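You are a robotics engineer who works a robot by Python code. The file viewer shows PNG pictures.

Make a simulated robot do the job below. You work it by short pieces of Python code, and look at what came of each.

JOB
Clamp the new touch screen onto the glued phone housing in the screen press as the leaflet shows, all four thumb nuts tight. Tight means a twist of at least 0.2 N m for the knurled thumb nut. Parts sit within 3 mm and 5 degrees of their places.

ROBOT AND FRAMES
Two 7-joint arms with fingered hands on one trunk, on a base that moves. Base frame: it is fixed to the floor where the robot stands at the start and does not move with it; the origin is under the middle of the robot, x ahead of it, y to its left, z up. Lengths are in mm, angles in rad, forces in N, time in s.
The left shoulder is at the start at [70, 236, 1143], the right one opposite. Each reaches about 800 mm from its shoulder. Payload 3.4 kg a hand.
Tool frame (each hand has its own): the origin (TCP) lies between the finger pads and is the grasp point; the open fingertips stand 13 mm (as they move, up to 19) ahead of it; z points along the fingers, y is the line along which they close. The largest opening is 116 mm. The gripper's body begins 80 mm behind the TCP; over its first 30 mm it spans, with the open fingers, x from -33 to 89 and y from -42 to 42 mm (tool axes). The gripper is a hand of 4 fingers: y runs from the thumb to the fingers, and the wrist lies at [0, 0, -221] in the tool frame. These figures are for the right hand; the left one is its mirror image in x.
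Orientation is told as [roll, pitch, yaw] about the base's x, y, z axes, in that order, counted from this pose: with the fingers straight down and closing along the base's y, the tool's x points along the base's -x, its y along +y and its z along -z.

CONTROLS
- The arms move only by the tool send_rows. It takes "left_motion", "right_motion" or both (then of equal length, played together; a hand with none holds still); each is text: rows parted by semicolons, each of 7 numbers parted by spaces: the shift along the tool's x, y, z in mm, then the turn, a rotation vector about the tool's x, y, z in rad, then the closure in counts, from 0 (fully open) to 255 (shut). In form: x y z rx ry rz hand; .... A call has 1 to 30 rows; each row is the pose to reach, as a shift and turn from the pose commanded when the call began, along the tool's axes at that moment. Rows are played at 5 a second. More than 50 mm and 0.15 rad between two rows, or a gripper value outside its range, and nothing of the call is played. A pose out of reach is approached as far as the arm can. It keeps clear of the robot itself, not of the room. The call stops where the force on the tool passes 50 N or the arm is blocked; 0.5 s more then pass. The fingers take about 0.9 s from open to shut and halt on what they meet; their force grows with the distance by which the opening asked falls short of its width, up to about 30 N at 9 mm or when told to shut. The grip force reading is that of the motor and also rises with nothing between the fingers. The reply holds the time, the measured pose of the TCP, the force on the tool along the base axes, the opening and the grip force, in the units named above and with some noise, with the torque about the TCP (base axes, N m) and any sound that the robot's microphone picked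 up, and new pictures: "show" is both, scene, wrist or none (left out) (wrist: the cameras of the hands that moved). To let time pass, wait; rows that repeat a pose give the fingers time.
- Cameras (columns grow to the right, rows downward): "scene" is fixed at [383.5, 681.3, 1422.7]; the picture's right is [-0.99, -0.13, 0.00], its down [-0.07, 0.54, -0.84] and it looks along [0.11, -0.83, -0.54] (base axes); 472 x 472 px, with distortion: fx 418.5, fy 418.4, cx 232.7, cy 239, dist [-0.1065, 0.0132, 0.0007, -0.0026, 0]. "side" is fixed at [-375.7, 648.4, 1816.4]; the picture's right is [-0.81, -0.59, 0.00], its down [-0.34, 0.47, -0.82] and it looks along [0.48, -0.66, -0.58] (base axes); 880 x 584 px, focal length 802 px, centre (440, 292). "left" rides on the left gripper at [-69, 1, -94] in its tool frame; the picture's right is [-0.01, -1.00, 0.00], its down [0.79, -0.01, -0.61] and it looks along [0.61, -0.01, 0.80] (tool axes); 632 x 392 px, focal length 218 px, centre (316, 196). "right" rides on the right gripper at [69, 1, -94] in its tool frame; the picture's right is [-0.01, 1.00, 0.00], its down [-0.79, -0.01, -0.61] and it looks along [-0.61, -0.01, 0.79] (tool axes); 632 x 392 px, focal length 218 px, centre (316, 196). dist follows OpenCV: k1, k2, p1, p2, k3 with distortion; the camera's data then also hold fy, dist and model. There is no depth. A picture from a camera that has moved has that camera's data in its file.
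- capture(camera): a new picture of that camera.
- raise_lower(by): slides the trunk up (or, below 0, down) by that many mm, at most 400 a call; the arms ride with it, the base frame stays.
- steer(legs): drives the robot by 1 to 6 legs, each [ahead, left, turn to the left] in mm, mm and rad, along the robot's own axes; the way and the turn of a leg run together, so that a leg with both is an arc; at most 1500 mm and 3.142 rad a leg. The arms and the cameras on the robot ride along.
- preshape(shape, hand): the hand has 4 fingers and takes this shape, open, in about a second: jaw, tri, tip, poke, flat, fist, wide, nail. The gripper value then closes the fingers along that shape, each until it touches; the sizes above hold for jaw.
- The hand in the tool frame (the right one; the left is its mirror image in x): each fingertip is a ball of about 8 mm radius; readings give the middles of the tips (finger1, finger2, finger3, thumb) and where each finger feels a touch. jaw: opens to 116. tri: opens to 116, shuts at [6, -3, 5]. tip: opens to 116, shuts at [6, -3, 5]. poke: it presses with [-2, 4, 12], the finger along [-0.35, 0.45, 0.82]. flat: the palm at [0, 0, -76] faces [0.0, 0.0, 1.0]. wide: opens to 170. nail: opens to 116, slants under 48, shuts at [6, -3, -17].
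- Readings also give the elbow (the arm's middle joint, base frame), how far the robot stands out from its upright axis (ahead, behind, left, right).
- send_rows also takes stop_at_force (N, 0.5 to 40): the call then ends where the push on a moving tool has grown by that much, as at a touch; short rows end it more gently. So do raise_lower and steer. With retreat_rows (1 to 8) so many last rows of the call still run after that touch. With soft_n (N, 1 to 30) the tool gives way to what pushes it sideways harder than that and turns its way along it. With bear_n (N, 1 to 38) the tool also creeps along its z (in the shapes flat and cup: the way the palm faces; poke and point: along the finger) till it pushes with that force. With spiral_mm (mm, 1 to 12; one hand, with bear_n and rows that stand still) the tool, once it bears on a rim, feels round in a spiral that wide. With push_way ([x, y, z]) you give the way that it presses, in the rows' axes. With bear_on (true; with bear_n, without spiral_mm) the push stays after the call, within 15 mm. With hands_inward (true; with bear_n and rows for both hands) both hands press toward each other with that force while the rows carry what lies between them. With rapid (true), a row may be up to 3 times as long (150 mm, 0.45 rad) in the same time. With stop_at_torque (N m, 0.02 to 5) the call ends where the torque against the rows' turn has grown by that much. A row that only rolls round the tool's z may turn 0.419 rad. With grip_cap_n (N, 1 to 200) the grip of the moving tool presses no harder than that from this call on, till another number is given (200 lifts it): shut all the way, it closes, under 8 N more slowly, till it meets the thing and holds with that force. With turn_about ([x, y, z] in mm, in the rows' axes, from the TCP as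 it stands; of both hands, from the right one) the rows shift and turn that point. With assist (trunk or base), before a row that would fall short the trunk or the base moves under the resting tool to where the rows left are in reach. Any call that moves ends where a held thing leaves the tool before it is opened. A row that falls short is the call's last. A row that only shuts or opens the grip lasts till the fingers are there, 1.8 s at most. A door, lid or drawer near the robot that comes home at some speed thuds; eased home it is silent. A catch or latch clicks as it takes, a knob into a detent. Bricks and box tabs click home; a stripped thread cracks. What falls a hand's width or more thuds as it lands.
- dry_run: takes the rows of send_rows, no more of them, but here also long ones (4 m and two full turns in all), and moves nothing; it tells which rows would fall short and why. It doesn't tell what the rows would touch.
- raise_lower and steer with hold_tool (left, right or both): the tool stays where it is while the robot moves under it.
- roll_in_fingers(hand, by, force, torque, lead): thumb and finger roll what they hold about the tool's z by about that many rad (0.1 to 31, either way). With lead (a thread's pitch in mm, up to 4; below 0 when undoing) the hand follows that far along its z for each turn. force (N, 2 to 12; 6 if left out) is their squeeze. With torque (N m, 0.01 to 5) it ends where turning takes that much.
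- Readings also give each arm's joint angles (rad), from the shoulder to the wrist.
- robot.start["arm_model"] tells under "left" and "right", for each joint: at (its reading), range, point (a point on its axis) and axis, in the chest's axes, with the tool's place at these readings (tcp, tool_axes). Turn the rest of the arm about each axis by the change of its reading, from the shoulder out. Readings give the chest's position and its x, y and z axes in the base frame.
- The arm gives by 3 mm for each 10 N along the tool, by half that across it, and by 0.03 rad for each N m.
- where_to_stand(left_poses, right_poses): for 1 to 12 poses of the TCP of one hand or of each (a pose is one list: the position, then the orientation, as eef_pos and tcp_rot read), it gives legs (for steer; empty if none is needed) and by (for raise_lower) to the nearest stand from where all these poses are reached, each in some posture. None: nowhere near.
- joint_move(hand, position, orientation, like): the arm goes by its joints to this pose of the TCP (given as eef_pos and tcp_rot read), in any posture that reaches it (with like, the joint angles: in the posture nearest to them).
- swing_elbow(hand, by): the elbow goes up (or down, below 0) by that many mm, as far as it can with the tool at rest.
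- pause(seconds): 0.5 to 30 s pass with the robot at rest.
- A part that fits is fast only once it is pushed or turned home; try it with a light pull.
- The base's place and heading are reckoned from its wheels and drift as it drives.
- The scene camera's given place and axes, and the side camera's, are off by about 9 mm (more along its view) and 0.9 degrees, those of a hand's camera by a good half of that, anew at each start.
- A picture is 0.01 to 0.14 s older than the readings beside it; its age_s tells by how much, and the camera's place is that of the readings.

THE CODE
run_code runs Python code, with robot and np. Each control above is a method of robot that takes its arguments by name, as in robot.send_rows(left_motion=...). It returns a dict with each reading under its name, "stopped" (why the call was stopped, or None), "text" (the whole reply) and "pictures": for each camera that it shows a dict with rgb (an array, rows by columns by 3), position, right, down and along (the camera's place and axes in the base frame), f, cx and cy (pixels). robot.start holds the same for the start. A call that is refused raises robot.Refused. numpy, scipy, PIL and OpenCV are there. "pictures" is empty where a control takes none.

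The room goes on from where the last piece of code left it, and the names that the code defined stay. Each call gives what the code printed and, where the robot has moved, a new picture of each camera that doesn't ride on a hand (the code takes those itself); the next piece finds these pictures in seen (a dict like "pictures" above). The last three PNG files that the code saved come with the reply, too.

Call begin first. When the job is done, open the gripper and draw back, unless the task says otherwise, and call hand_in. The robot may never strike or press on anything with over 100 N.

Request:
begin()

```text
The code runs in /workdir/runs/start0.
time_s: 0.0
left_eef_pos: [551.8, 188.0, 1112.8]
left_tcp_rot: [0.0, 0.002, 0.0]
left_force: [0.2, -0.3, -0.4]
left_torque: [-0.01, 0.02, 0.04]
left_finger_gap: 115.7
left_grasp_force: 0.1
left_shape: jaw
left_fingertips: [[-18.7, 66.4, 5.4], [18.5, 65.7, 4.9], [18.3, -65.7, 4.9], [-19.2, -66.0, 5.0]]
left_joint angles: [1.787, 0.485, -1.271, 1.136, -1.56, 2.012, -0.888]
left_elbow: [315.6, 340.2, 1209.5]
right_eef_pos: [390.5, -270.9, 1035.8]
right_tcp_rot: [-0.002, 0.001, -0.001]
right_force: [-0.1, -0.5, 0.1]
right_torque: [0.0, 0.02, 0.0]
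right_finger_gap: 115.9
right_grasp_force: 0.0
right_shape: jaw
right_fingertips: [[19.5, 66.3, 4.8], [-19.0, 66.3, 4.6], [-19.3, -66.2, 5.0], [18.6, -65.5, 4.4]]
right_joint angles: [1.307, 1.14, -0.885, 2.096, 1.703, -2.009, -0.621]
right_elbow: [206.2, -476.6, 1126.8]
trunk travel left (down, up): [-650.0, 290.0]
robot x, y, heading: [1.5, 2.1, -0.002]
stands out: [647.0, 263.0, 412.0, 550.0]
chest position: [3.6, -0.5, 1143.7]
chest axes: [[1.0, 0.0, -0.0029], [0.0, 1.0, 0.0005], [0.0029, -0.0005, 1.0]]
at 0 s; pictures: scene, side
```

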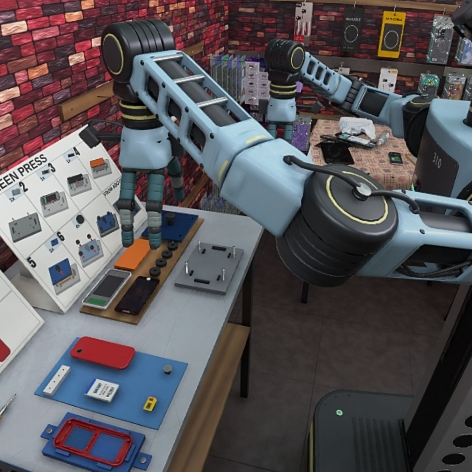

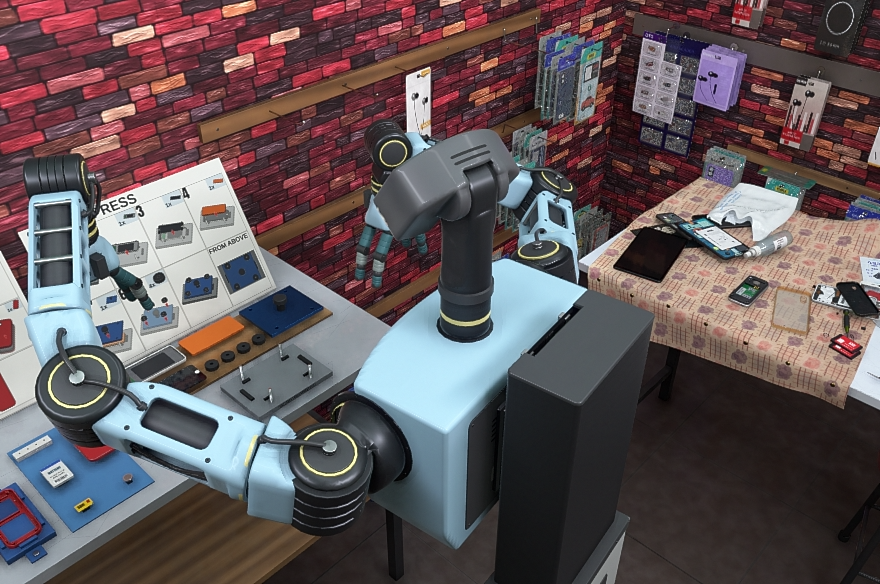

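```python
from PIL import Image
import cv2
def save(p,name,scale=1):
    im=Image.fromarray(p['rgb'].astype(np.uint8))
    if scale!=1: im=im.resize((int(im.width*scale),int(im.height*scale)),Image.LANCZOS)
    im.save(name)
print(robot.start.keys())
for c in ['left','right']:
    r=robot.capture(camera=c)
    p=r['pictures'][c]
    print({k:v for k,v in p.items() if k!='rgb'})
    save(p,c+'.png',2)
print(r['text'])
print(robot.start['arm_model'])
```

```text
dict_keys(['stopped', 'text', 'time_s', 'left_eef_pos', 'left_tcp_rot', 'left_force', 'left_torque', 'left_finger_gap', 'left_grasp_force', 'left_shape', 'left_fingertips', 'left_joint angles', 'left_elbow', 'right_eef_pos', 'right_tcp_rot', 'right_force', 'right_torque', 'right_finger_gap', 'right_grasp_force', 'right_shape', 'right_fingertips', 'right_joint angles', 'right_elbow', 'trunk travel left (down, up)', 'robot x, y, heading', 'stands out', 'chest position', 'chest axes', 'pictures', 'arm_model'])
{'position': array([ 620.8,  189.2, 1207.1]), 'right': array([ 1.100e-02, -9.999e-01,  9.000e-04]), 'down': array([-0.795 , -0.0082,  0.6065]), 'along': array([-0.6065, -0.0074, -0.7951]), 'f': 217.9, 'cx': 316.0, 'cy': 196.0, 'age_s': 0.044}
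{'position': array([ 321.5, -268.2, 1130.5]), 'right': array([0.0074, 1.    , 0.001 ]), 'down': array([ 0.7957, -0.0065,  0.6056]), 'along': array([ 0.6056, -0.0036, -0.7957]), 'f': 217.9, 'cx': 316.0, 'cy': 196.0, 'age_s': 0.037}
taken
{'left': {'at': [1.78634, 0.4852, -1.27077, 1.13569, -1.56085, 2.01202, -0.8875], 'range': [[-1.15192, 2.96706], [-0.40143, 2.56563], [-2.56563, 2.56563], [0.03491, 2.51327], [-2.86234, 2.86234], [-2.00713, 2.00713], [-3.00197, 3.00197]], 'point': [[66.7, 169.8, 0.2], [66.7, 236.7, 0.2], [137.5, 275.0, 15.9], [313.5, 340.1, 63.6], [399.5, 307.1, 105.7], [544.0, 189.5, 194.5], [544.2, 189.5, 139.5]], 'axis': [[0.0, -1.0, 0.0005], [-0.2168, 0.0005, 0.9762], [-0.8636, -0.4664, -0.1915], [0.3417, -0.262, -0.9026], [-0.7003, 0.5695, -0.4304], [0.6302, 0.7765, 0.0022], [-0.0043, 0.0007, 1.0]], 'slides': [False, False, False, False, False, False, False], 'tcp': [545.0, 189.4, -26.9], 'tool_axes': [[-1.0, -0.0015, -0.0043], [-0.0015, 1.0, -0.0007], [0.0043, -0.0007, -1.0]]}, 'right': {'at': [1.30743, 1.13935, -0.88453, 2.09701, 1.70327, -2.00957, -0.62186], 'range': [[-1.15192, 2.96706], [-0.40143, 2.56563], [-2.56563, 2.56563], [0.03491, 2.51327], [-2.86234, 2.86234], [-2.00713, 2.00713], [-3.00197, 3.00197]], 'point': [[66.7, -168.6, 0.4], [66.7, -235.5, 0.4], [99.8, -310.0, -8.4], [201.3, -474.7, -16.5], [274.5, -421.0, 28.4], [382.9, -269.1, 116.5], [383.2, -269.1, 61.5]], 'axis': [[0.0, -1.0, 0.0005], [-0.2575, -0.0005, -0.9663], [0.404, -0.9084, -0.1072], [-0.357, -0.2645, 0.8959], [0.5253, 0.7362, 0.4267], [0.8127, -0.5826, 0.0045], [0.0049, -0.0009, -1.0]], 'slides': [False, False, False, False, False, False, False], 'tcp': [384.0, -269.3, -104.9], 'tool_axes': [[-1.0, 0.0, -0.0049], [0.0, 1.0, -0.0009], [0.0049, -0.0009, -1.0]]}}
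at 0 s; pictures: left.png, right.png
```

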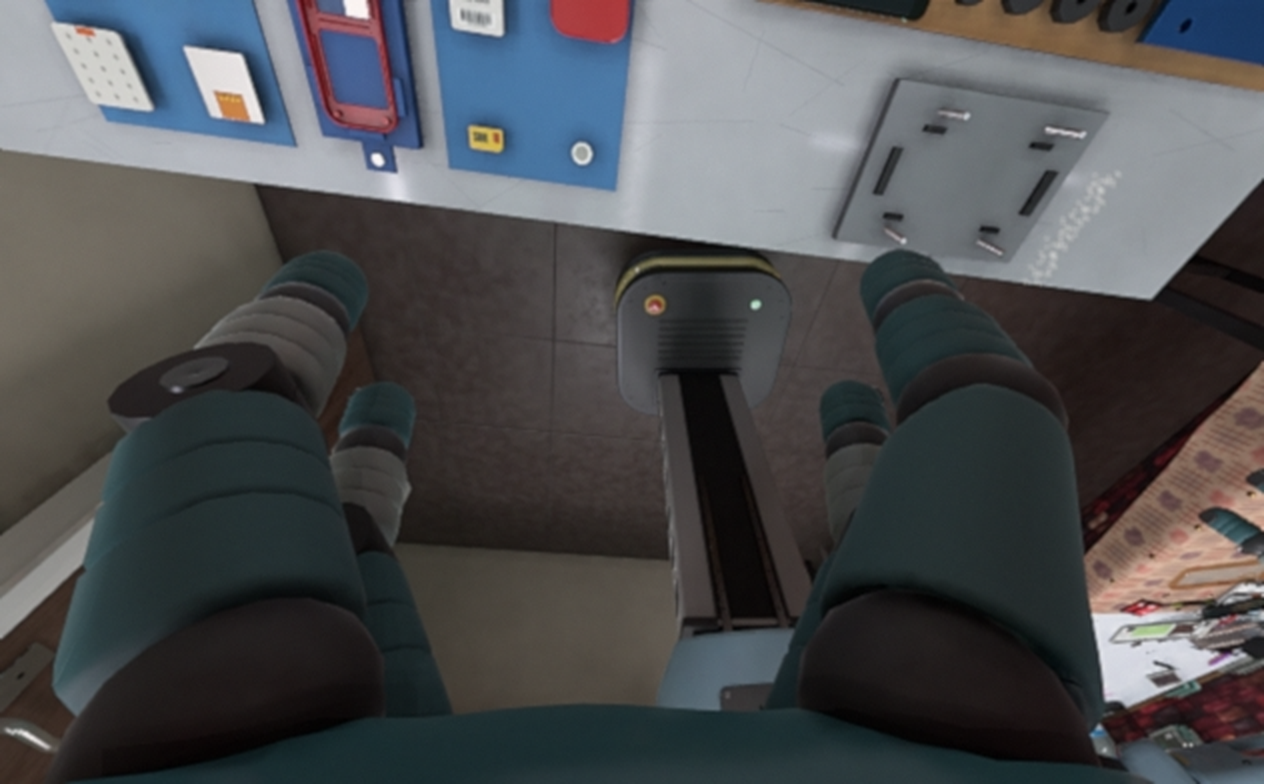

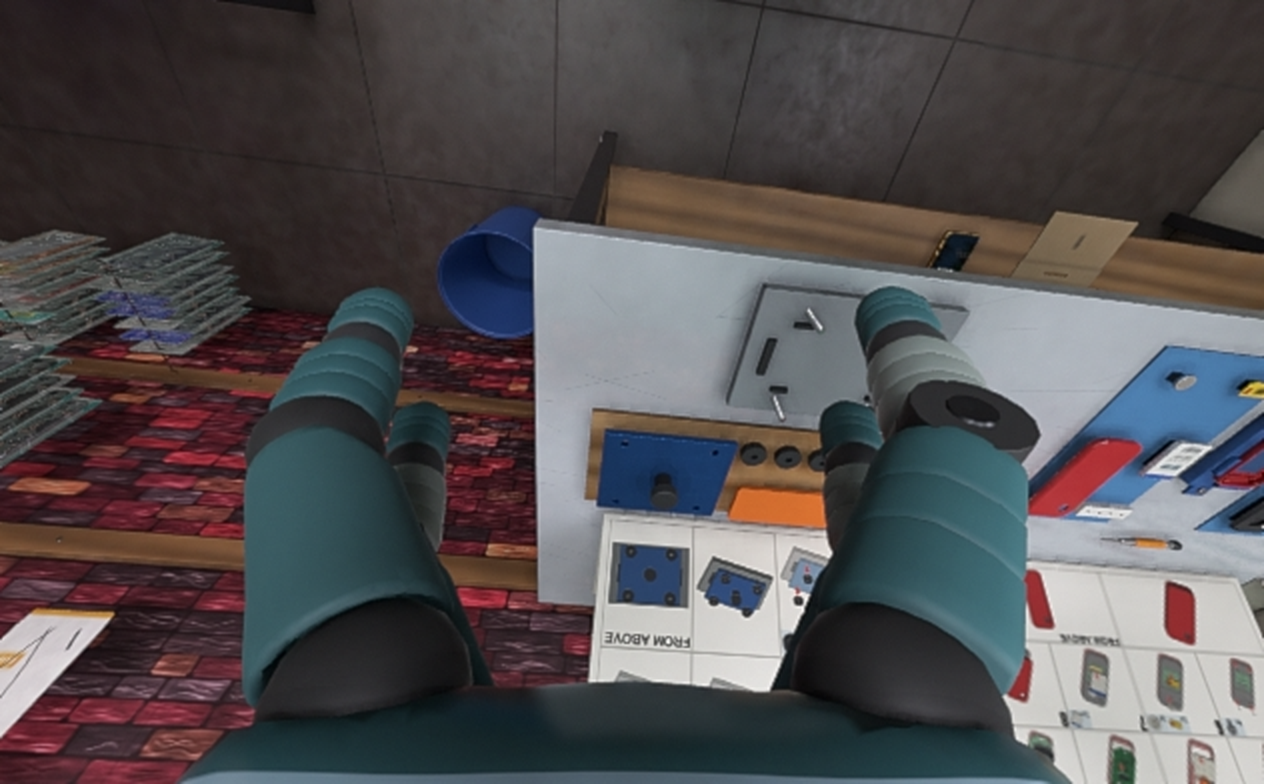

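```python
from scipy.spatial.transform import Rotation as Rot
import json
R0=np.diag([-1.,1,-1])
def Rof(rpy): return Rot.from_euler('xyz',rpy).as_matrix()@R0
def rpyof(R): return Rot.from_matrix(R@R0.T).as_euler('xyz')
def ray(p,u,v):
    if 'dist' in p and p.get('dist') is not None:
        K=np.array([[p.get('fx',p['f']),0,p['cx']],[0,p.get('fy',p['f']),p['cy']],[0,0,1.]])
        x,y=cv2.undistortPoints(np.array([[[u,v]]],float),K,np.array(p['dist'],float))[0,0]
    else:
        x=(u-p['cx'])/p['f'];y=(v-p['cy'])/p['f']
    d=np.array(p['right'])*x+np.array(p['down'])*y+np.array(p['along'])
    return np.array(p['position'],float),d/np.linalg.norm(d)
def onz(p,u,v,z):
    o,d=ray(p,u,v); return o+d*(z-o[2])/d[2]
def tri(obs):
    A=np.zeros((3,3));b=np.zeros(3)
    rs=[ray(*o) for o in obs]
    for o,d in rs:
        M=np.eye(3)-np.outer(d,d);A+=M;b+=M@o
    X=np.linalg.solve(A,b)
    return X,[float(np.linalg.norm(np.cross(X-o,d))) for o,d in rs]
def proj(p,X):
    X=np.array(X,float)-p['position']
    x,y,z=X@p['right'],X@p['down'],X@p['along']
    if 'dist' in p and p.get('dist') is not None:
        K=np.array([[p.get('fx',p['f']),0,p['cx']],[0,p.get('fy',p['f']),p['cy']],[0,0,1.]])
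        return cv2.projectPoints(np.array([[x,y,z]]),np.zeros(3),np.zeros(3),K,np.array(p['dist'],float))[0][0,0]
    return np.array([p['cx']+p['f']*x/z,p['cy']+p['f']*y/z])
def crop(p,box,name,scale=4):
    im=Image.fromarray(p['rgb'].astype(np.uint8)).crop(box)
    im=im.resize((im.width*scale,im.height*scale),Image.BICUBIC); im.save(name)
S0=robot.start['pictures']
for c in S0: print(c,{k:v for k,v in S0[c].items() if k!='rgb'})
crop(S0['scene'],(0,120,280,340),'a.png',4)
crop(S0['side'],(60,140,360,430),'b.png',4)
print(tri([(S0['scene'],244,250),(S0['side'],332,373)]))
print(tri([(S0['scene'],224,292),(S0['side'],262,419)]))
```

```text
scene {'position': array([ 383.5,  681.3, 1422.7]), 'right': array([-0.9919, -0.1268,  0.    ]), 'down': array([-0.0691,  0.5402, -0.8387]), 'along': array([ 0.1063, -0.8319, -0.5446]), 'f': 418.5, 'cx': 232.7, 'cy': 239.0, 'fy': 418.4, 'dist': array([-0.1065,  0.0132,  0.0007, -0.0026,  0.    ]), 'model': 'radial', 'age_s': 0.039}
right {'position': array([ 321.5, -268.2, 1130.5]), 'right': array([0.0074, 1.    , 0.001 ]), 'down': array([ 0.7957, -0.0065,  0.6056]), 'along': array([ 0.6056, -0.0036, -0.7957]), 'f': 217.9, 'cx': 316.0, 'cy': 196.0, 'age_s': 0.037}
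left {'position': array([ 620.8,  189.2, 1207.1]), 'right': array([ 1.100e-02, -9.999e-01,  9.000e-04]), 'down': array([-0.795 , -0.0082,  0.6065]), 'along': array([-0.6065, -0.0074, -0.7951]), 'f': 217.9, 'cx': 316.0, 'cy': 196.0, 'age_s': 0.044}
side {'position': array([-375.7,  648.4, 1816.4]), 'right': array([-0.8094, -0.5873,  0.    ]), 'down': array([-0.3396,  0.468 , -0.8159]), 'along': array([ 0.4791, -0.6604, -0.5782]), 'f': 802.3, 'cx': 440.0, 'cy': 292.0, 'age_s': 0.026}
(array([ 458.95755553, -157.16237781,  833.36631288]), [9.823179049697396, 9.823179049697394])
(array([485.96862918,  -3.77827937, 822.80903319]), [11.486898542574828, 11.486898542574968])
at 0 s; pictures: a.png, b.png
```

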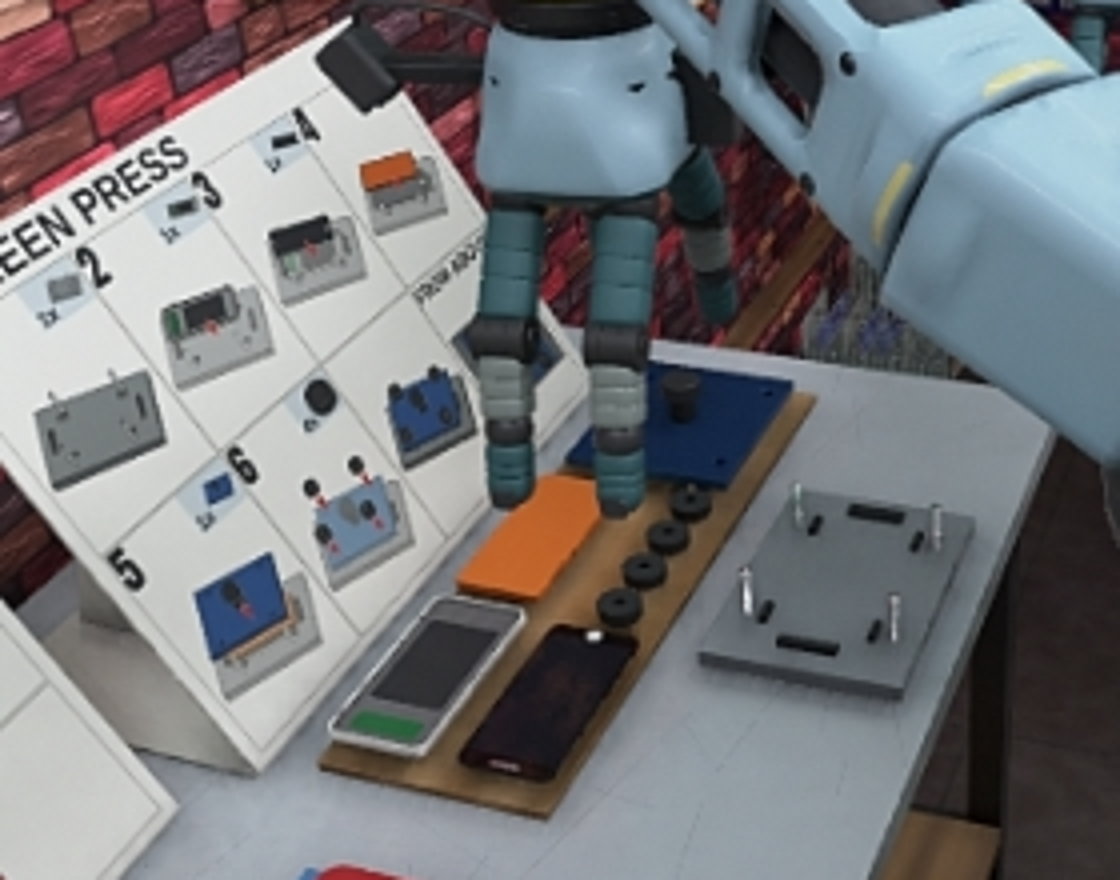

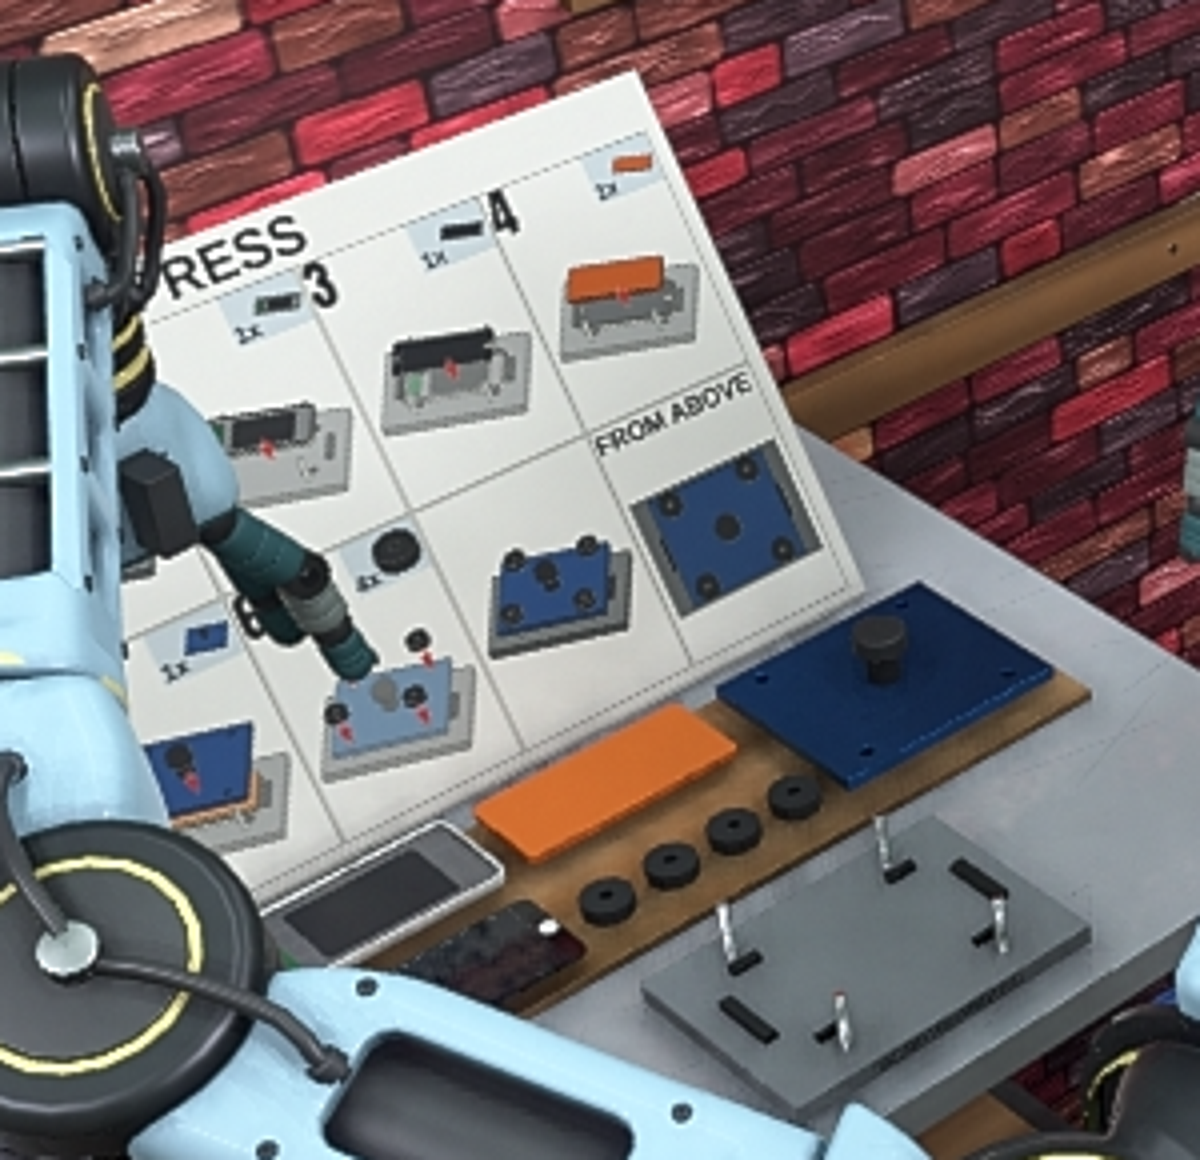

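```python
sc,sd,rr,ll=S0['scene'],S0['side'],S0['right'],S0['left']
print('leaf top right',tri([(sc,88,125),(sd,219,157)]))
print('leaf bot right',tri([(rr,302,257),(sd,275,288)]))
print('press corner near right',tri([(sc,244,249),(sd,332,373),(rr,382,142),(ll,503,129)]))
print('press corner near left',tri([(sc,225,292),(sd,260,417),(rr,484,154),(ll,417,118)]))
print('press corner far left',tri([(sc,175,283),(sd,220,387),(ll,449,39)]))
print('press corner far right',tri([(sc,197,242),(sd,292,344),(rr,363,201),(ll,554,56)]))
print('tray corner',tri([(sc,204,219),(sd,333,313),(rr,296,204)]))
print('leaf bot left',onz(sc,65,313,815))
```

```text
leaf top right (array([ 882.1362475 , -306.93255564, 1090.67730755]), [4.139685473699718, 4.139685473699684])
leaf bot right (array([ 762.03537302, -305.61520944,  802.08190444]), [3.8777034635266943, 3.8777034635266046])
press corner near right (array([ 466.92925152, -168.10788084,  816.14073458]), [19.371159852624224, 6.08930162393835, 8.211778000450506, 14.545113302506357])
press corner near left (array([488.46478506,  -1.41899946, 817.35587436]), [16.23602733025621, 3.844605843518793, 8.650117072580672, 12.825006428298053])
press corner far left (array([604.31394443,  -8.64292334, 827.62703039]), [14.494645054879841, 8.722191696222627, 11.63040158246747])
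press corner far right (array([ 585.70065958, -182.30836695,  818.21302737]), [18.810657240912416, 4.237055725599287, 11.183231794807686, 11.377666505418246])
tray corner (array([ 585.14490351, -305.74161324,  823.21042262]), [12.67253581409957, 7.544130407369861, 9.151978174176397])
leaf bot left [818.76139601  84.61429907 815.        ]
at 0 s; pictures: none, as the robot has not moved
```

```python
last={'r':robot.start}
def upd(r): 
    if 'right_eef_pos' in r: last['r']=r
    return r
def pose(h):
    r=last['r']; return np.array(r[h+'_eef_pos'],float),Rof(r[h+'_tcp_rot'])
grip={'left':0,'right':0}
def mkrows(h,P,R,g=None,step=40,rstep=0.12,n=None,hold=0,start=None):
    p0,Ra=pose(h) if start is None else start
    d=Ra.T@(np.array(P,float)-p0); rv=Rot.from_matrix(Ra.T@R).as_rotvec()
    if n is None: n=int(max(1,np.ceil(np.linalg.norm(d)/step),np.ceil(np.linalg.norm(rv)/rstep)))
    g=grip[h] if g is None else g
    rows=[list(d*k/n)+list(rv*k/n)+[g] for k in range(1,n+1)]
    rows+= [rows[-1]]*hold
    return rows
def txt(rows): return '; '.join(' '.join('%.4f'%x for x in r[:6])+' %d'%round(r[6]) for r in rows)
def brief(r,h):
    print(h,'t',r.get('time_s'),'pos',r[h+'_eef_pos'],'rot',r[h+'_tcp_rot'],'F',r[h+'_force'],'T',r[h+'_torque'],'gap',r[h+'_finger_gap'],'gf',r[h+'_grasp_force'],'stopped:',r['stopped'])
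def move(h,P,rpy=None,g=None,step=40,rstep=0.12,n=None,hold=0,quiet=False,**kw):
    R=pose(h)[1] if rpy is None else (Rof(rpy) if np.ndim(rpy)==1 else rpy)
    rows=mkrows(h,P,R,g,step,rstep,n,hold)
    assert len(rows)<=30,len(rows)
    if g is not None: grip[h]=g
    r=upd(robot.send_rows(**{h+'_motion':txt(rows)},**kw))
    if not quiet: brief(r,h)
    return r
def dry(h,P,rpy):
    rows=mkrows(h,P,Rof(rpy))
    print(robot.dry_run(**{h+'_motion':txt(rows)})['text'])
PICS={}
def cap(c,name=None,scale=2,rot=False):
    p=robot.capture(camera=c)['pictures'][c]
    if name:
        PICS[name]=p
        im=Image.fromarray(p['rgb'].astype(np.uint8)); im=im.resize((im.width*scale,im.height*scale),Image.BICUBIC)
        if rot: im=im.rotate(180)
        im.save(name+'.png')
    return p
dry('left',[450,380,1130],[0,0,0])
dry('right',[640,-150,1030],[0,-0.6,0])
```

```text
every row is in reach
left fingertips at the last pose, as now bent (base frame): [[467.0, 447.0, 1126.0], [429.0, 447.0, 1126.0], [429.0, 315.0, 1126.0], [467.0, 315.0, 1126.0]]
every row is in reach
right fingertips at the last pose, as now bent (base frame): [[625.0, -83.0, 1016.0], [657.0, -83.0, 1038.0], [657.0, -215.0, 1038.0], [625.0, -215.0, 1016.0]]
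at 0 s; pictures: scene, side
```

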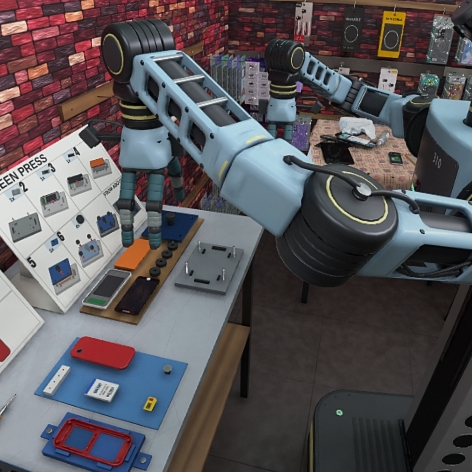

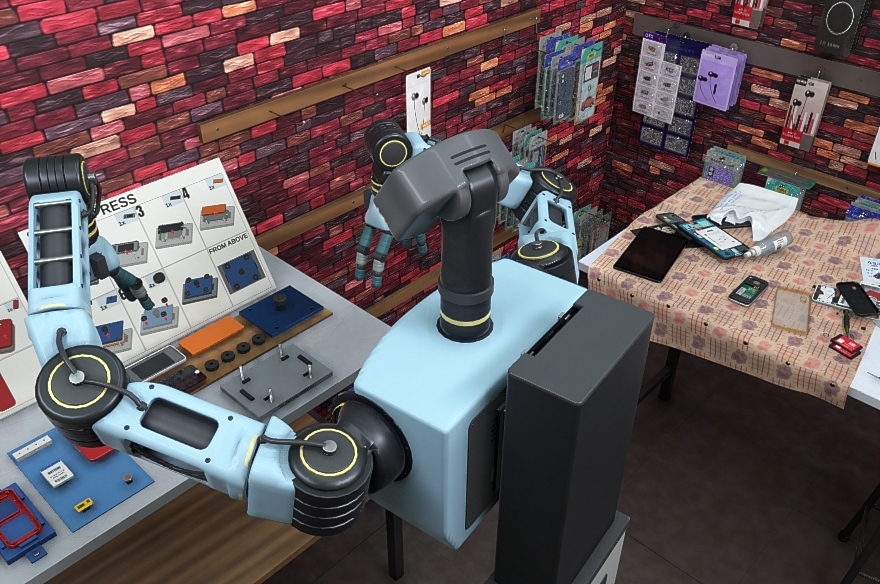

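```python
dry('left',[290,330,1000],[0,0,0])
move('left',[290,330,1000],[0,0,0])
move('right',[620,-130,1040],[0,-0.5,0])
cap('right','leaf1',rot=True)
```

```text
every row is in reach
left fingertips at the last pose, as now bent (base frame): [[307.0, 396.0, 996.0], [269.0, 396.0, 996.0], [269.0, 264.0, 996.0], [307.0, 264.0, 996.0]]
left t 3.0 pos [289.9, 327.1, 1000.5] rot [0.0, 0.002, 0.0] F [-0.1, 0.0, -0.3] T [0.01, 0.0, 0.0] gap 115.7 gf 0.0 stopped: None
right t 5.6 pos [618.6, -130.6, 1039.6] rot [0.0, -0.501, -0.003] F [0.0, 1.3, 1.0] T [0.01, 0.01, -0.04] gap 115.9 gf 0.1 stopped: None
at 6 s; pictures: scene, side, leaf1.png
```

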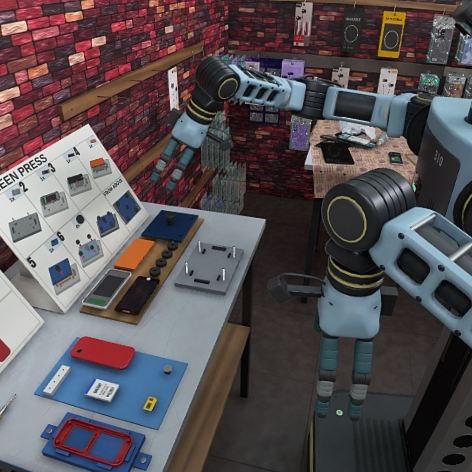

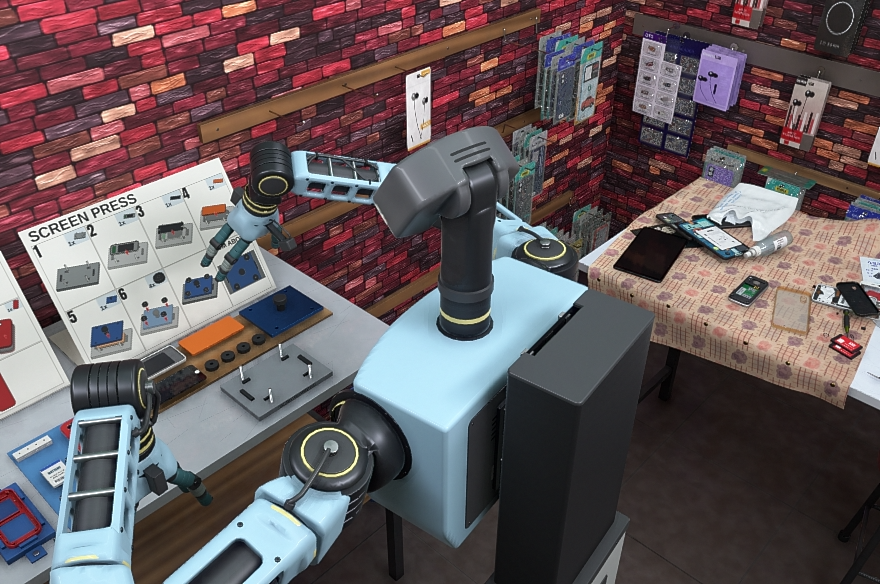

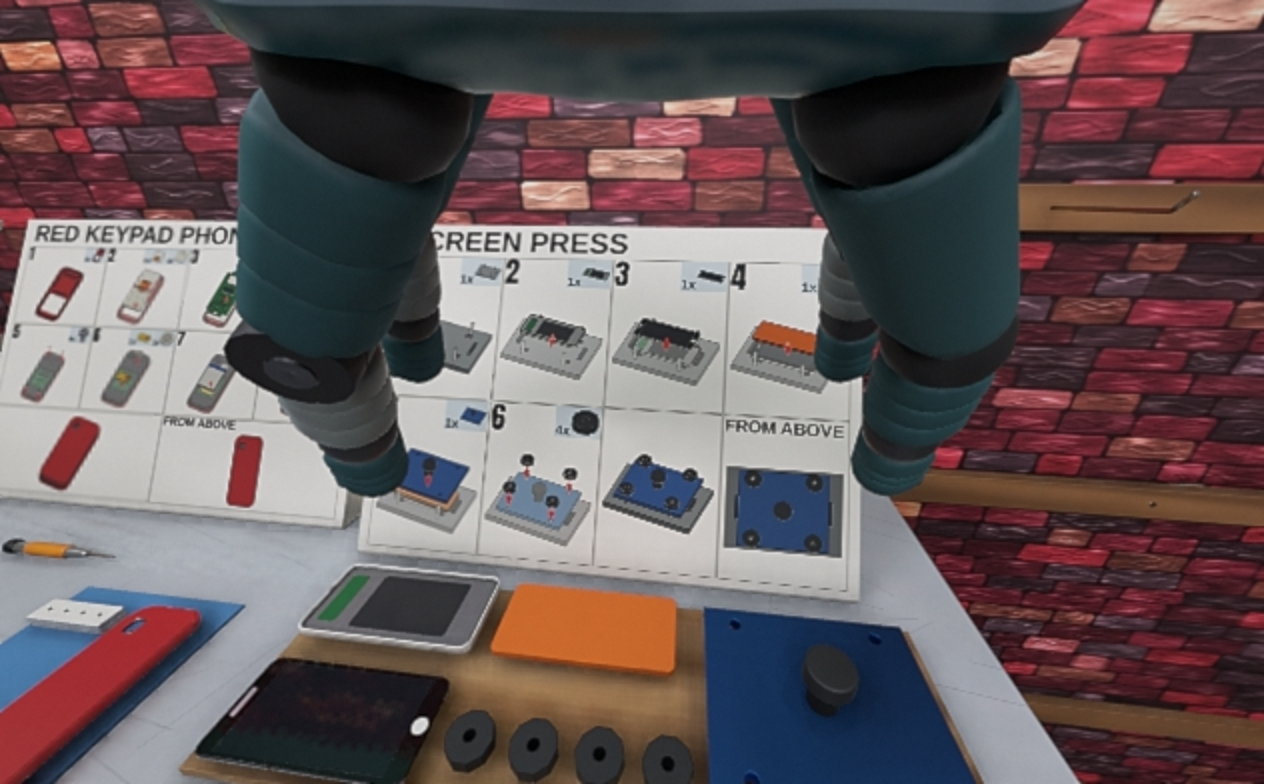

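```python
p=PICS['leaf1']
def unrot(u,v,s=2): return (632-u/s-0.5, 392-v/s-0.5)
sd2=seen['side']
print('p2',tri([(p,*unrot(552,340)),(sd2,127,253)]))
print('p3',tri([(p,*unrot(667,345)),(sd2,173,232)]))
print('bl',tri([(p,*unrot(359,551)),(sc,65,313)]))
print('br',tri([(p,*unrot(859,600)),(sd,275,288)]))
print('tr',tri([(sc,88,125),(sd,219,157)]))
dry('right',[750,-90,1010],[0,-0.5,-0.13])
```

```text
p2 (array([892.00706533, -60.50663722, 972.63788159]), [2.181176777166365, 2.18117677716621])
p3 (array([ 884.61117063, -164.49714514,  970.6296866 ]), [3.5672661242052044, 3.5672661242050823])
bl (array([802.66455966,  98.90600921, 822.56312455]), [8.808729642147197, 8.808729642147243])
br (array([ 738.74228326, -289.35423107,  824.67331282]), [3.6737204023040926, 3.6737204023043346])
tr (array([ 882.1362475 , -306.93255564, 1090.67730755]), [4.139685473699718, 4.139685473699684])
right hand would fall short: row 4 (row 4: the arm is stretched; short by 18.0 mm and 0.017 rad; no clear posture reaches the last pose from here; it does with the base 100.0 mm ahead and 0.0 to the left; it does with the tool turned by [0.279, -0.401, 0.175] rad about the base axes; with assist the robot looks for a place from which the rows are in reach)
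right fingertips at the last pose, as now bent (base frame): [[744.0, -22.0, 998.0], [777.0, -26.0, 1016.0], [760.0, -157.0, 1016.0], [727.0, -153.0, 997.0]]
at 6 s; pictures: scene, side
```

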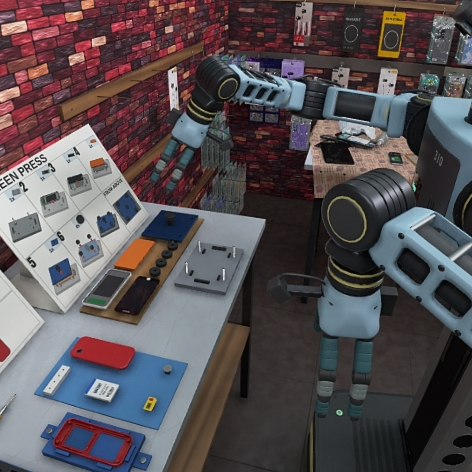

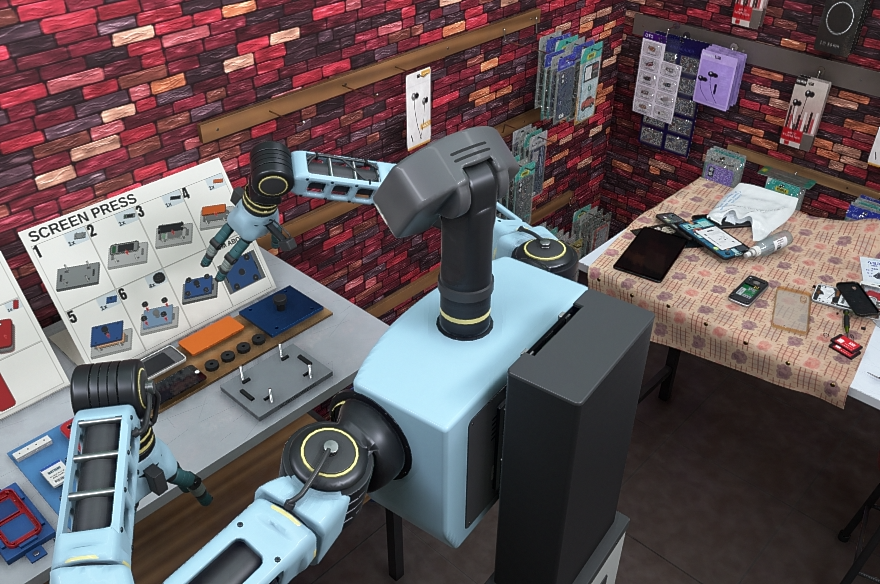

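```python
p=PICS['leaf1']
for n,(u,v) in dict(h1=(354,566),h2=(500,577),h3=(468,653),h4=(299,634),s1=(280,657),s2=(450,678),s4=(193,755),o1=(518,585),o2=(678,597),o3=(676,675),o4=(490,657),n1=(470,735),n4=(668,763),b1=(705,608),b2=(900,628)).items():
    print(n,onz(p,*unrot(u,v),825).round(0))
h=np.pi/2
for yaw in (h-0.13,-h-0.13):
  P=[[730,15,825,0,0,yaw],[650,25,825,0,0,yaw],[710,-110,825,0,0,yaw],[530,-85,830,0,0,yaw],[660,-235,850,0,0,yaw],[730,15,900,0,0,yaw],[530,-85,920,0,0,yaw]]
  print(robot.where_to_stand(right_poses=P)['text'])
  print(robot.where_to_stand(left_poses=P)['text'])
```

```text
h1 [772.  88. 825.]
h2 [759. -29. 825.]
h3 [699. -25. 825.]
h4 [714.  91. 825.]
s1 [698.  92. 825.]
s2 [683. -20. 825.]
s4 [645.  99. 825.]
o1 [752. -45. 825.]
o2 [ 739. -162.  825.]
o3 [ 683. -155.  825.]
o4 [696. -40. 825.]
n1 [653. -42. 825.]
n4 [ 639. -147.  825.]
b1 [ 730. -180.  825.]
b2 [ 713. -308.  825.]
legs: [[225.0, 150.0, 0.0]]
by: 0.0
legs: [[150.0, -225.0, 0.0], [0.0, 0.0, -0.262]]
by: 0.0
legs: [[225.0, 150.0, 0.0]]
by: 0.0
legs: [[150.0, -225.0, 0.0], [0.0, 0.0, -0.262]]
by: 0.0
at 6 s; pictures: scene, side
```

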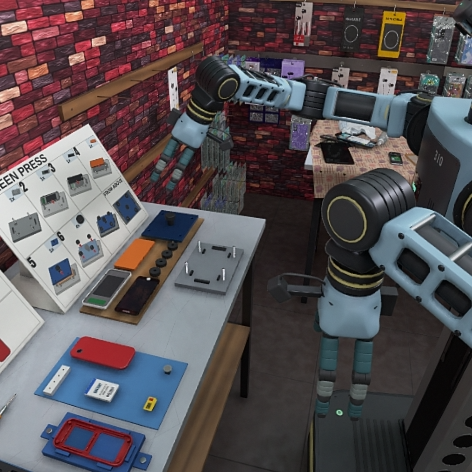

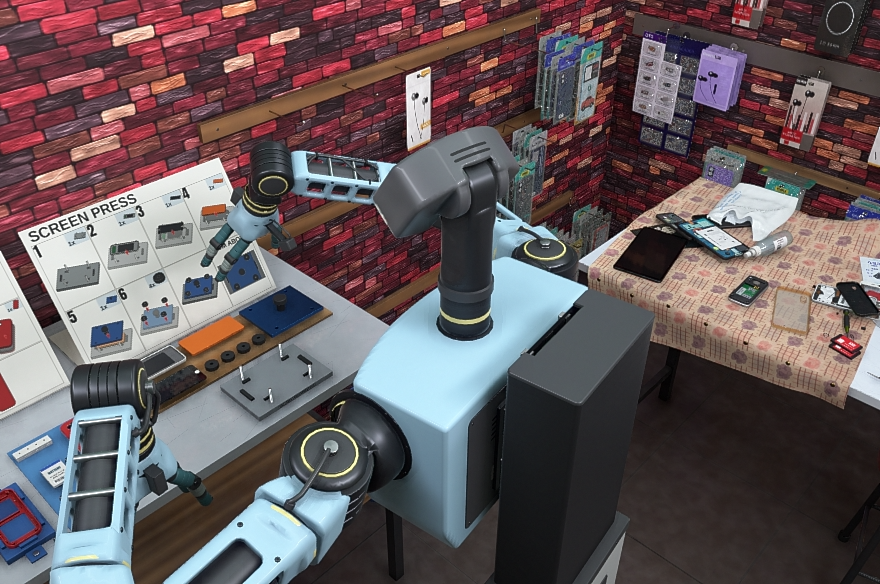

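```python
move('right',[450,-230,1050],[0,-0.3,0])
r=upd(robot.steer(legs=[[0,130,0],[200,0,0]]))
print(r['text'])
```

```text
right t 7.2 pos [448.4, -232.2, 1050.1] rot [0.002, -0.306, 0.001] F [-0.1, 0.1, 0.5] T [0.03, 0.03, 0.01] gap 115.9 gf 0.1 stopped: None
time_s: 10.2
left_eef_pos: [480.1, 457.8, 1000.0]
left_tcp_rot: [0.0, 0.005, 0.003]
left_force: [-0.2, -0.1, 0.4]
left_torque: [0.01, -0.01, -0.03]
left_finger_gap: 115.7
left_grasp_force: 0.0
left_shape: jaw
left_fingertips: [[-18.7, 66.4, 5.4], [18.5, 65.7, 4.9], [18.3, -65.7, 4.9], [-19.2, -66.0, 5.0]]
left_joint angles: [1.833, 1.728, -1.513, 2.464, -1.346, 1.799, -0.808]
left_elbow: [245.2, 640.8, 1147.5]
right_eef_pos: [640.1, -100.8, 1050.0]
right_tcp_rot: [-0.001, -0.296, 0.003]
right_force: [-0.6, 1.0, -0.2]
right_torque: [0.01, 0.0, -0.05]
right_finger_gap: 115.9
right_grasp_force: 0.0
right_shape: jaw
right_fingertips: [[19.5, 66.3, 4.8], [-19.0, 66.3, 4.6], [-19.3, -66.2, 5.0], [18.6, -65.5, 4.4]]
right_joint angles: [1.442, 1.072, -1.045, 2.126, 1.473, -1.796, -0.583]
right_elbow: [415.7, -334.1, 1143.8]
trunk travel left (down, up): [-657.0, 283.0]
robot x, y, heading: [190.6, 133.0, 0.0]
stands out: [481.0, 263.0, 576.0, 536.0]
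chest position: [192.9, 129.5, 1149.4]
chest axes: [[1.0, -0.0001, -0.0029], [0.0001, 1.0, -0.0003], [0.0029, 0.0003, 1.0]]
at 10 s; pictures: scene, side
```

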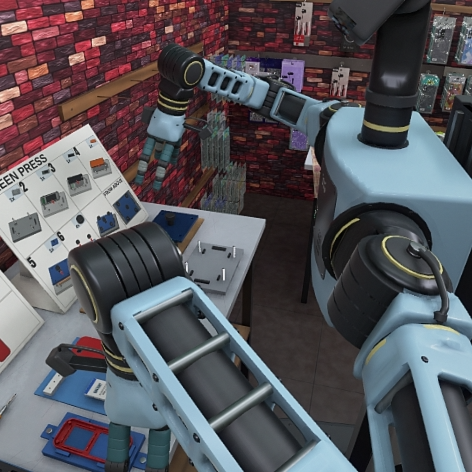

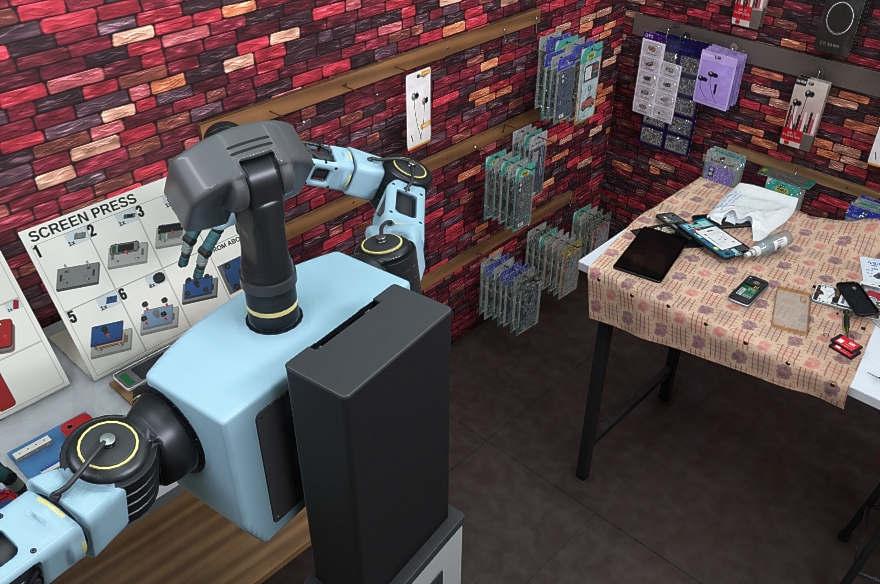

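```python
move('right',[780,-110,1000],[0,-0.4,-0.13])
p=cap('right','leaf2',rot=True)
im=Image.fromarray(p['rgb'].astype(np.uint8)).rotate(180).crop((200,90,440,230)); im.resize((1440,840),Image.BICUBIC).save('a.png')
```

```text
right t 11.6 pos [778.3, -110.1, 999.7] rot [0.001, -0.4, -0.13] F [0.0, -0.5, -0.8] T [-0.01, -0.02, -0.04] gap 115.9 gf 0.1 stopped: None
at 12 s; pictures: scene, side, leaf2.png, a.png
```

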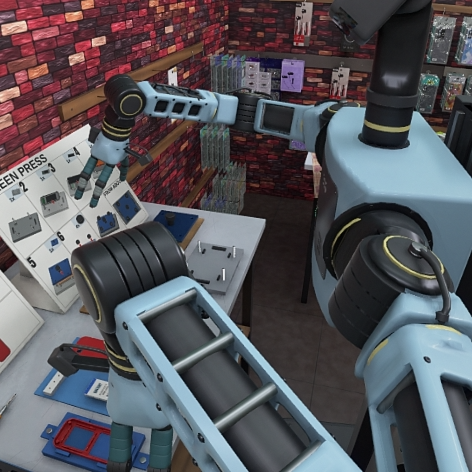

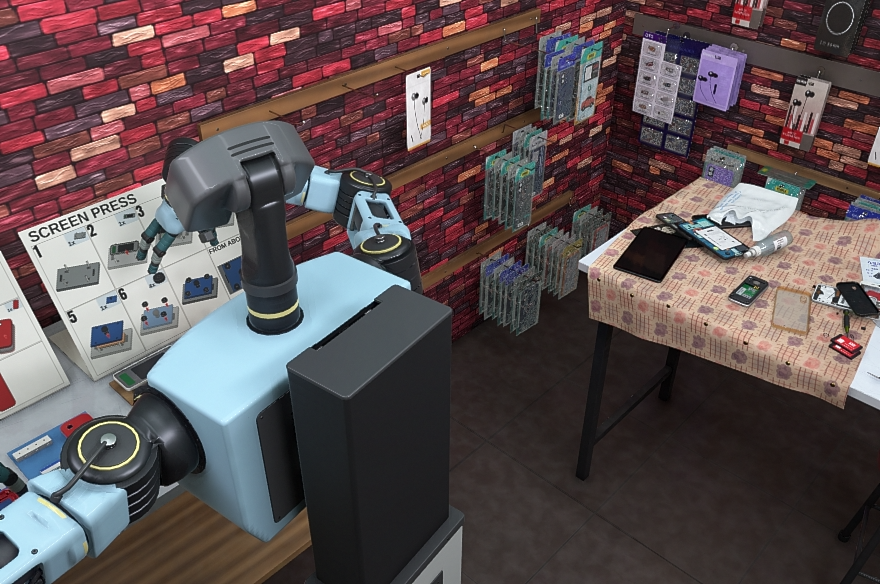

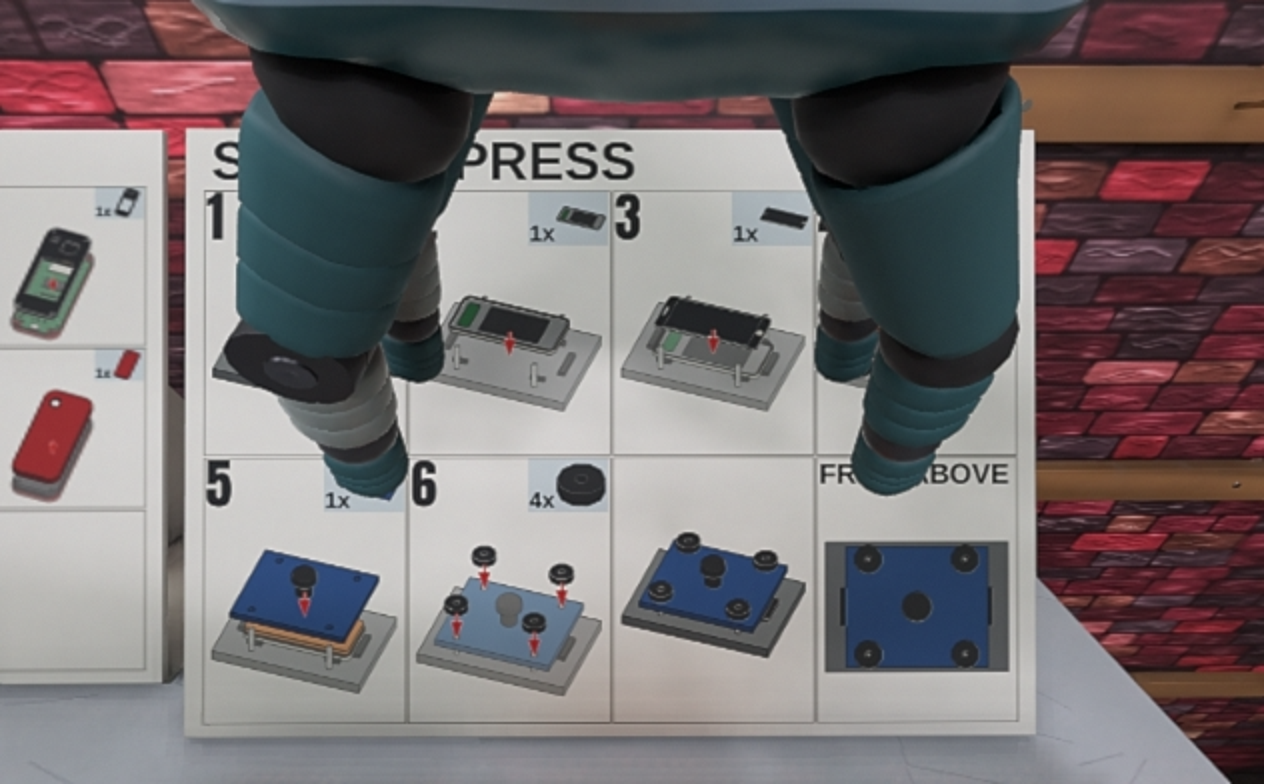

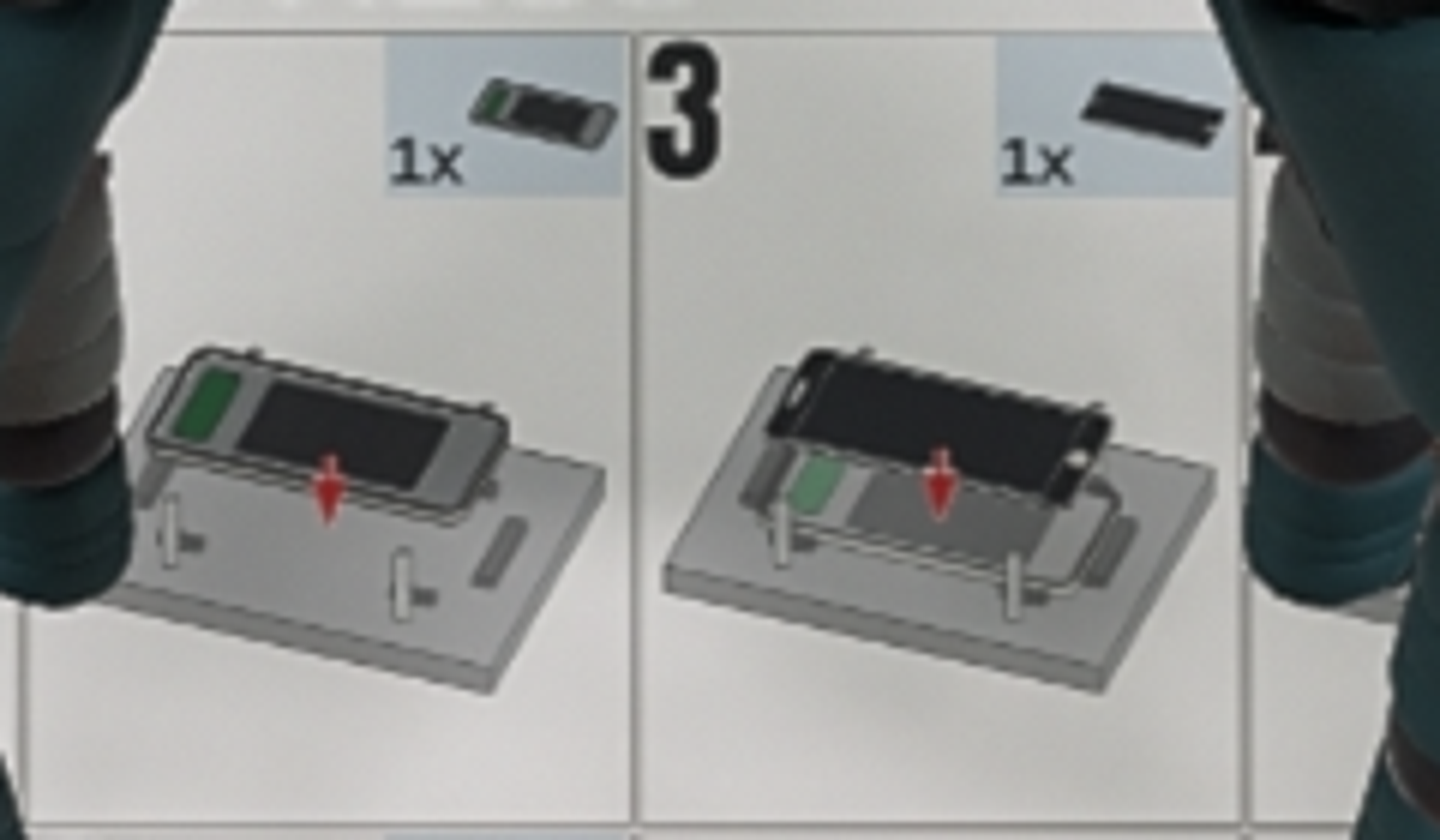

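```python
move('right',[765,-220,1000],[0,-0.4,-0.13])
p=cap('right')
im=Image.fromarray(p['rgb'].astype(np.uint8)).rotate(180).crop((200,90,440,370)); im.resize((960,1120),Image.BICUBIC).save('a.png')
POSE={}
def shot(name,h='right',rot=True,scale=2):
    r=upd(robot.pause(seconds=0.5))
    p=cap(h,name,rot=rot,scale=scale); p['tcp']=np.array(r[h+'_eef_pos']); p['R']=Rof(r[h+'_tcp_rot']); return p
move('right',[640,-85,980],[0,0,-0.13])
shot('v1')
move('right',[520,-70,950],[0,0.1,-0.13])
shot('v2')
```

```text
right t 12.8 pos [763.3, -222.3, 1000.0] rot [0.003, -0.404, -0.129] F [0.0, 1.0, 0.2] T [0.01, -0.02, -0.01] gap 115.9 gf 0.1 stopped: None
right t 14.4 pos [643.1, -82.7, 983.8] rot [-0.001, -0.001, -0.135] F [0.2, -0.4, 0.4] T [-0.01, -0.02, -0.03] gap 115.9 gf 0.0 stopped: None
right t 16.3 pos [523.1, -72.2, 946.5] rot [-0.004, 0.097, -0.124] F [-0.2, 0.9, -0.8] T [0.01, -0.01, 0.01] gap 115.9 gf 0.0 stopped: None
at 17 s; pictures: scene, side, a.png, v1.png, v2.png
```

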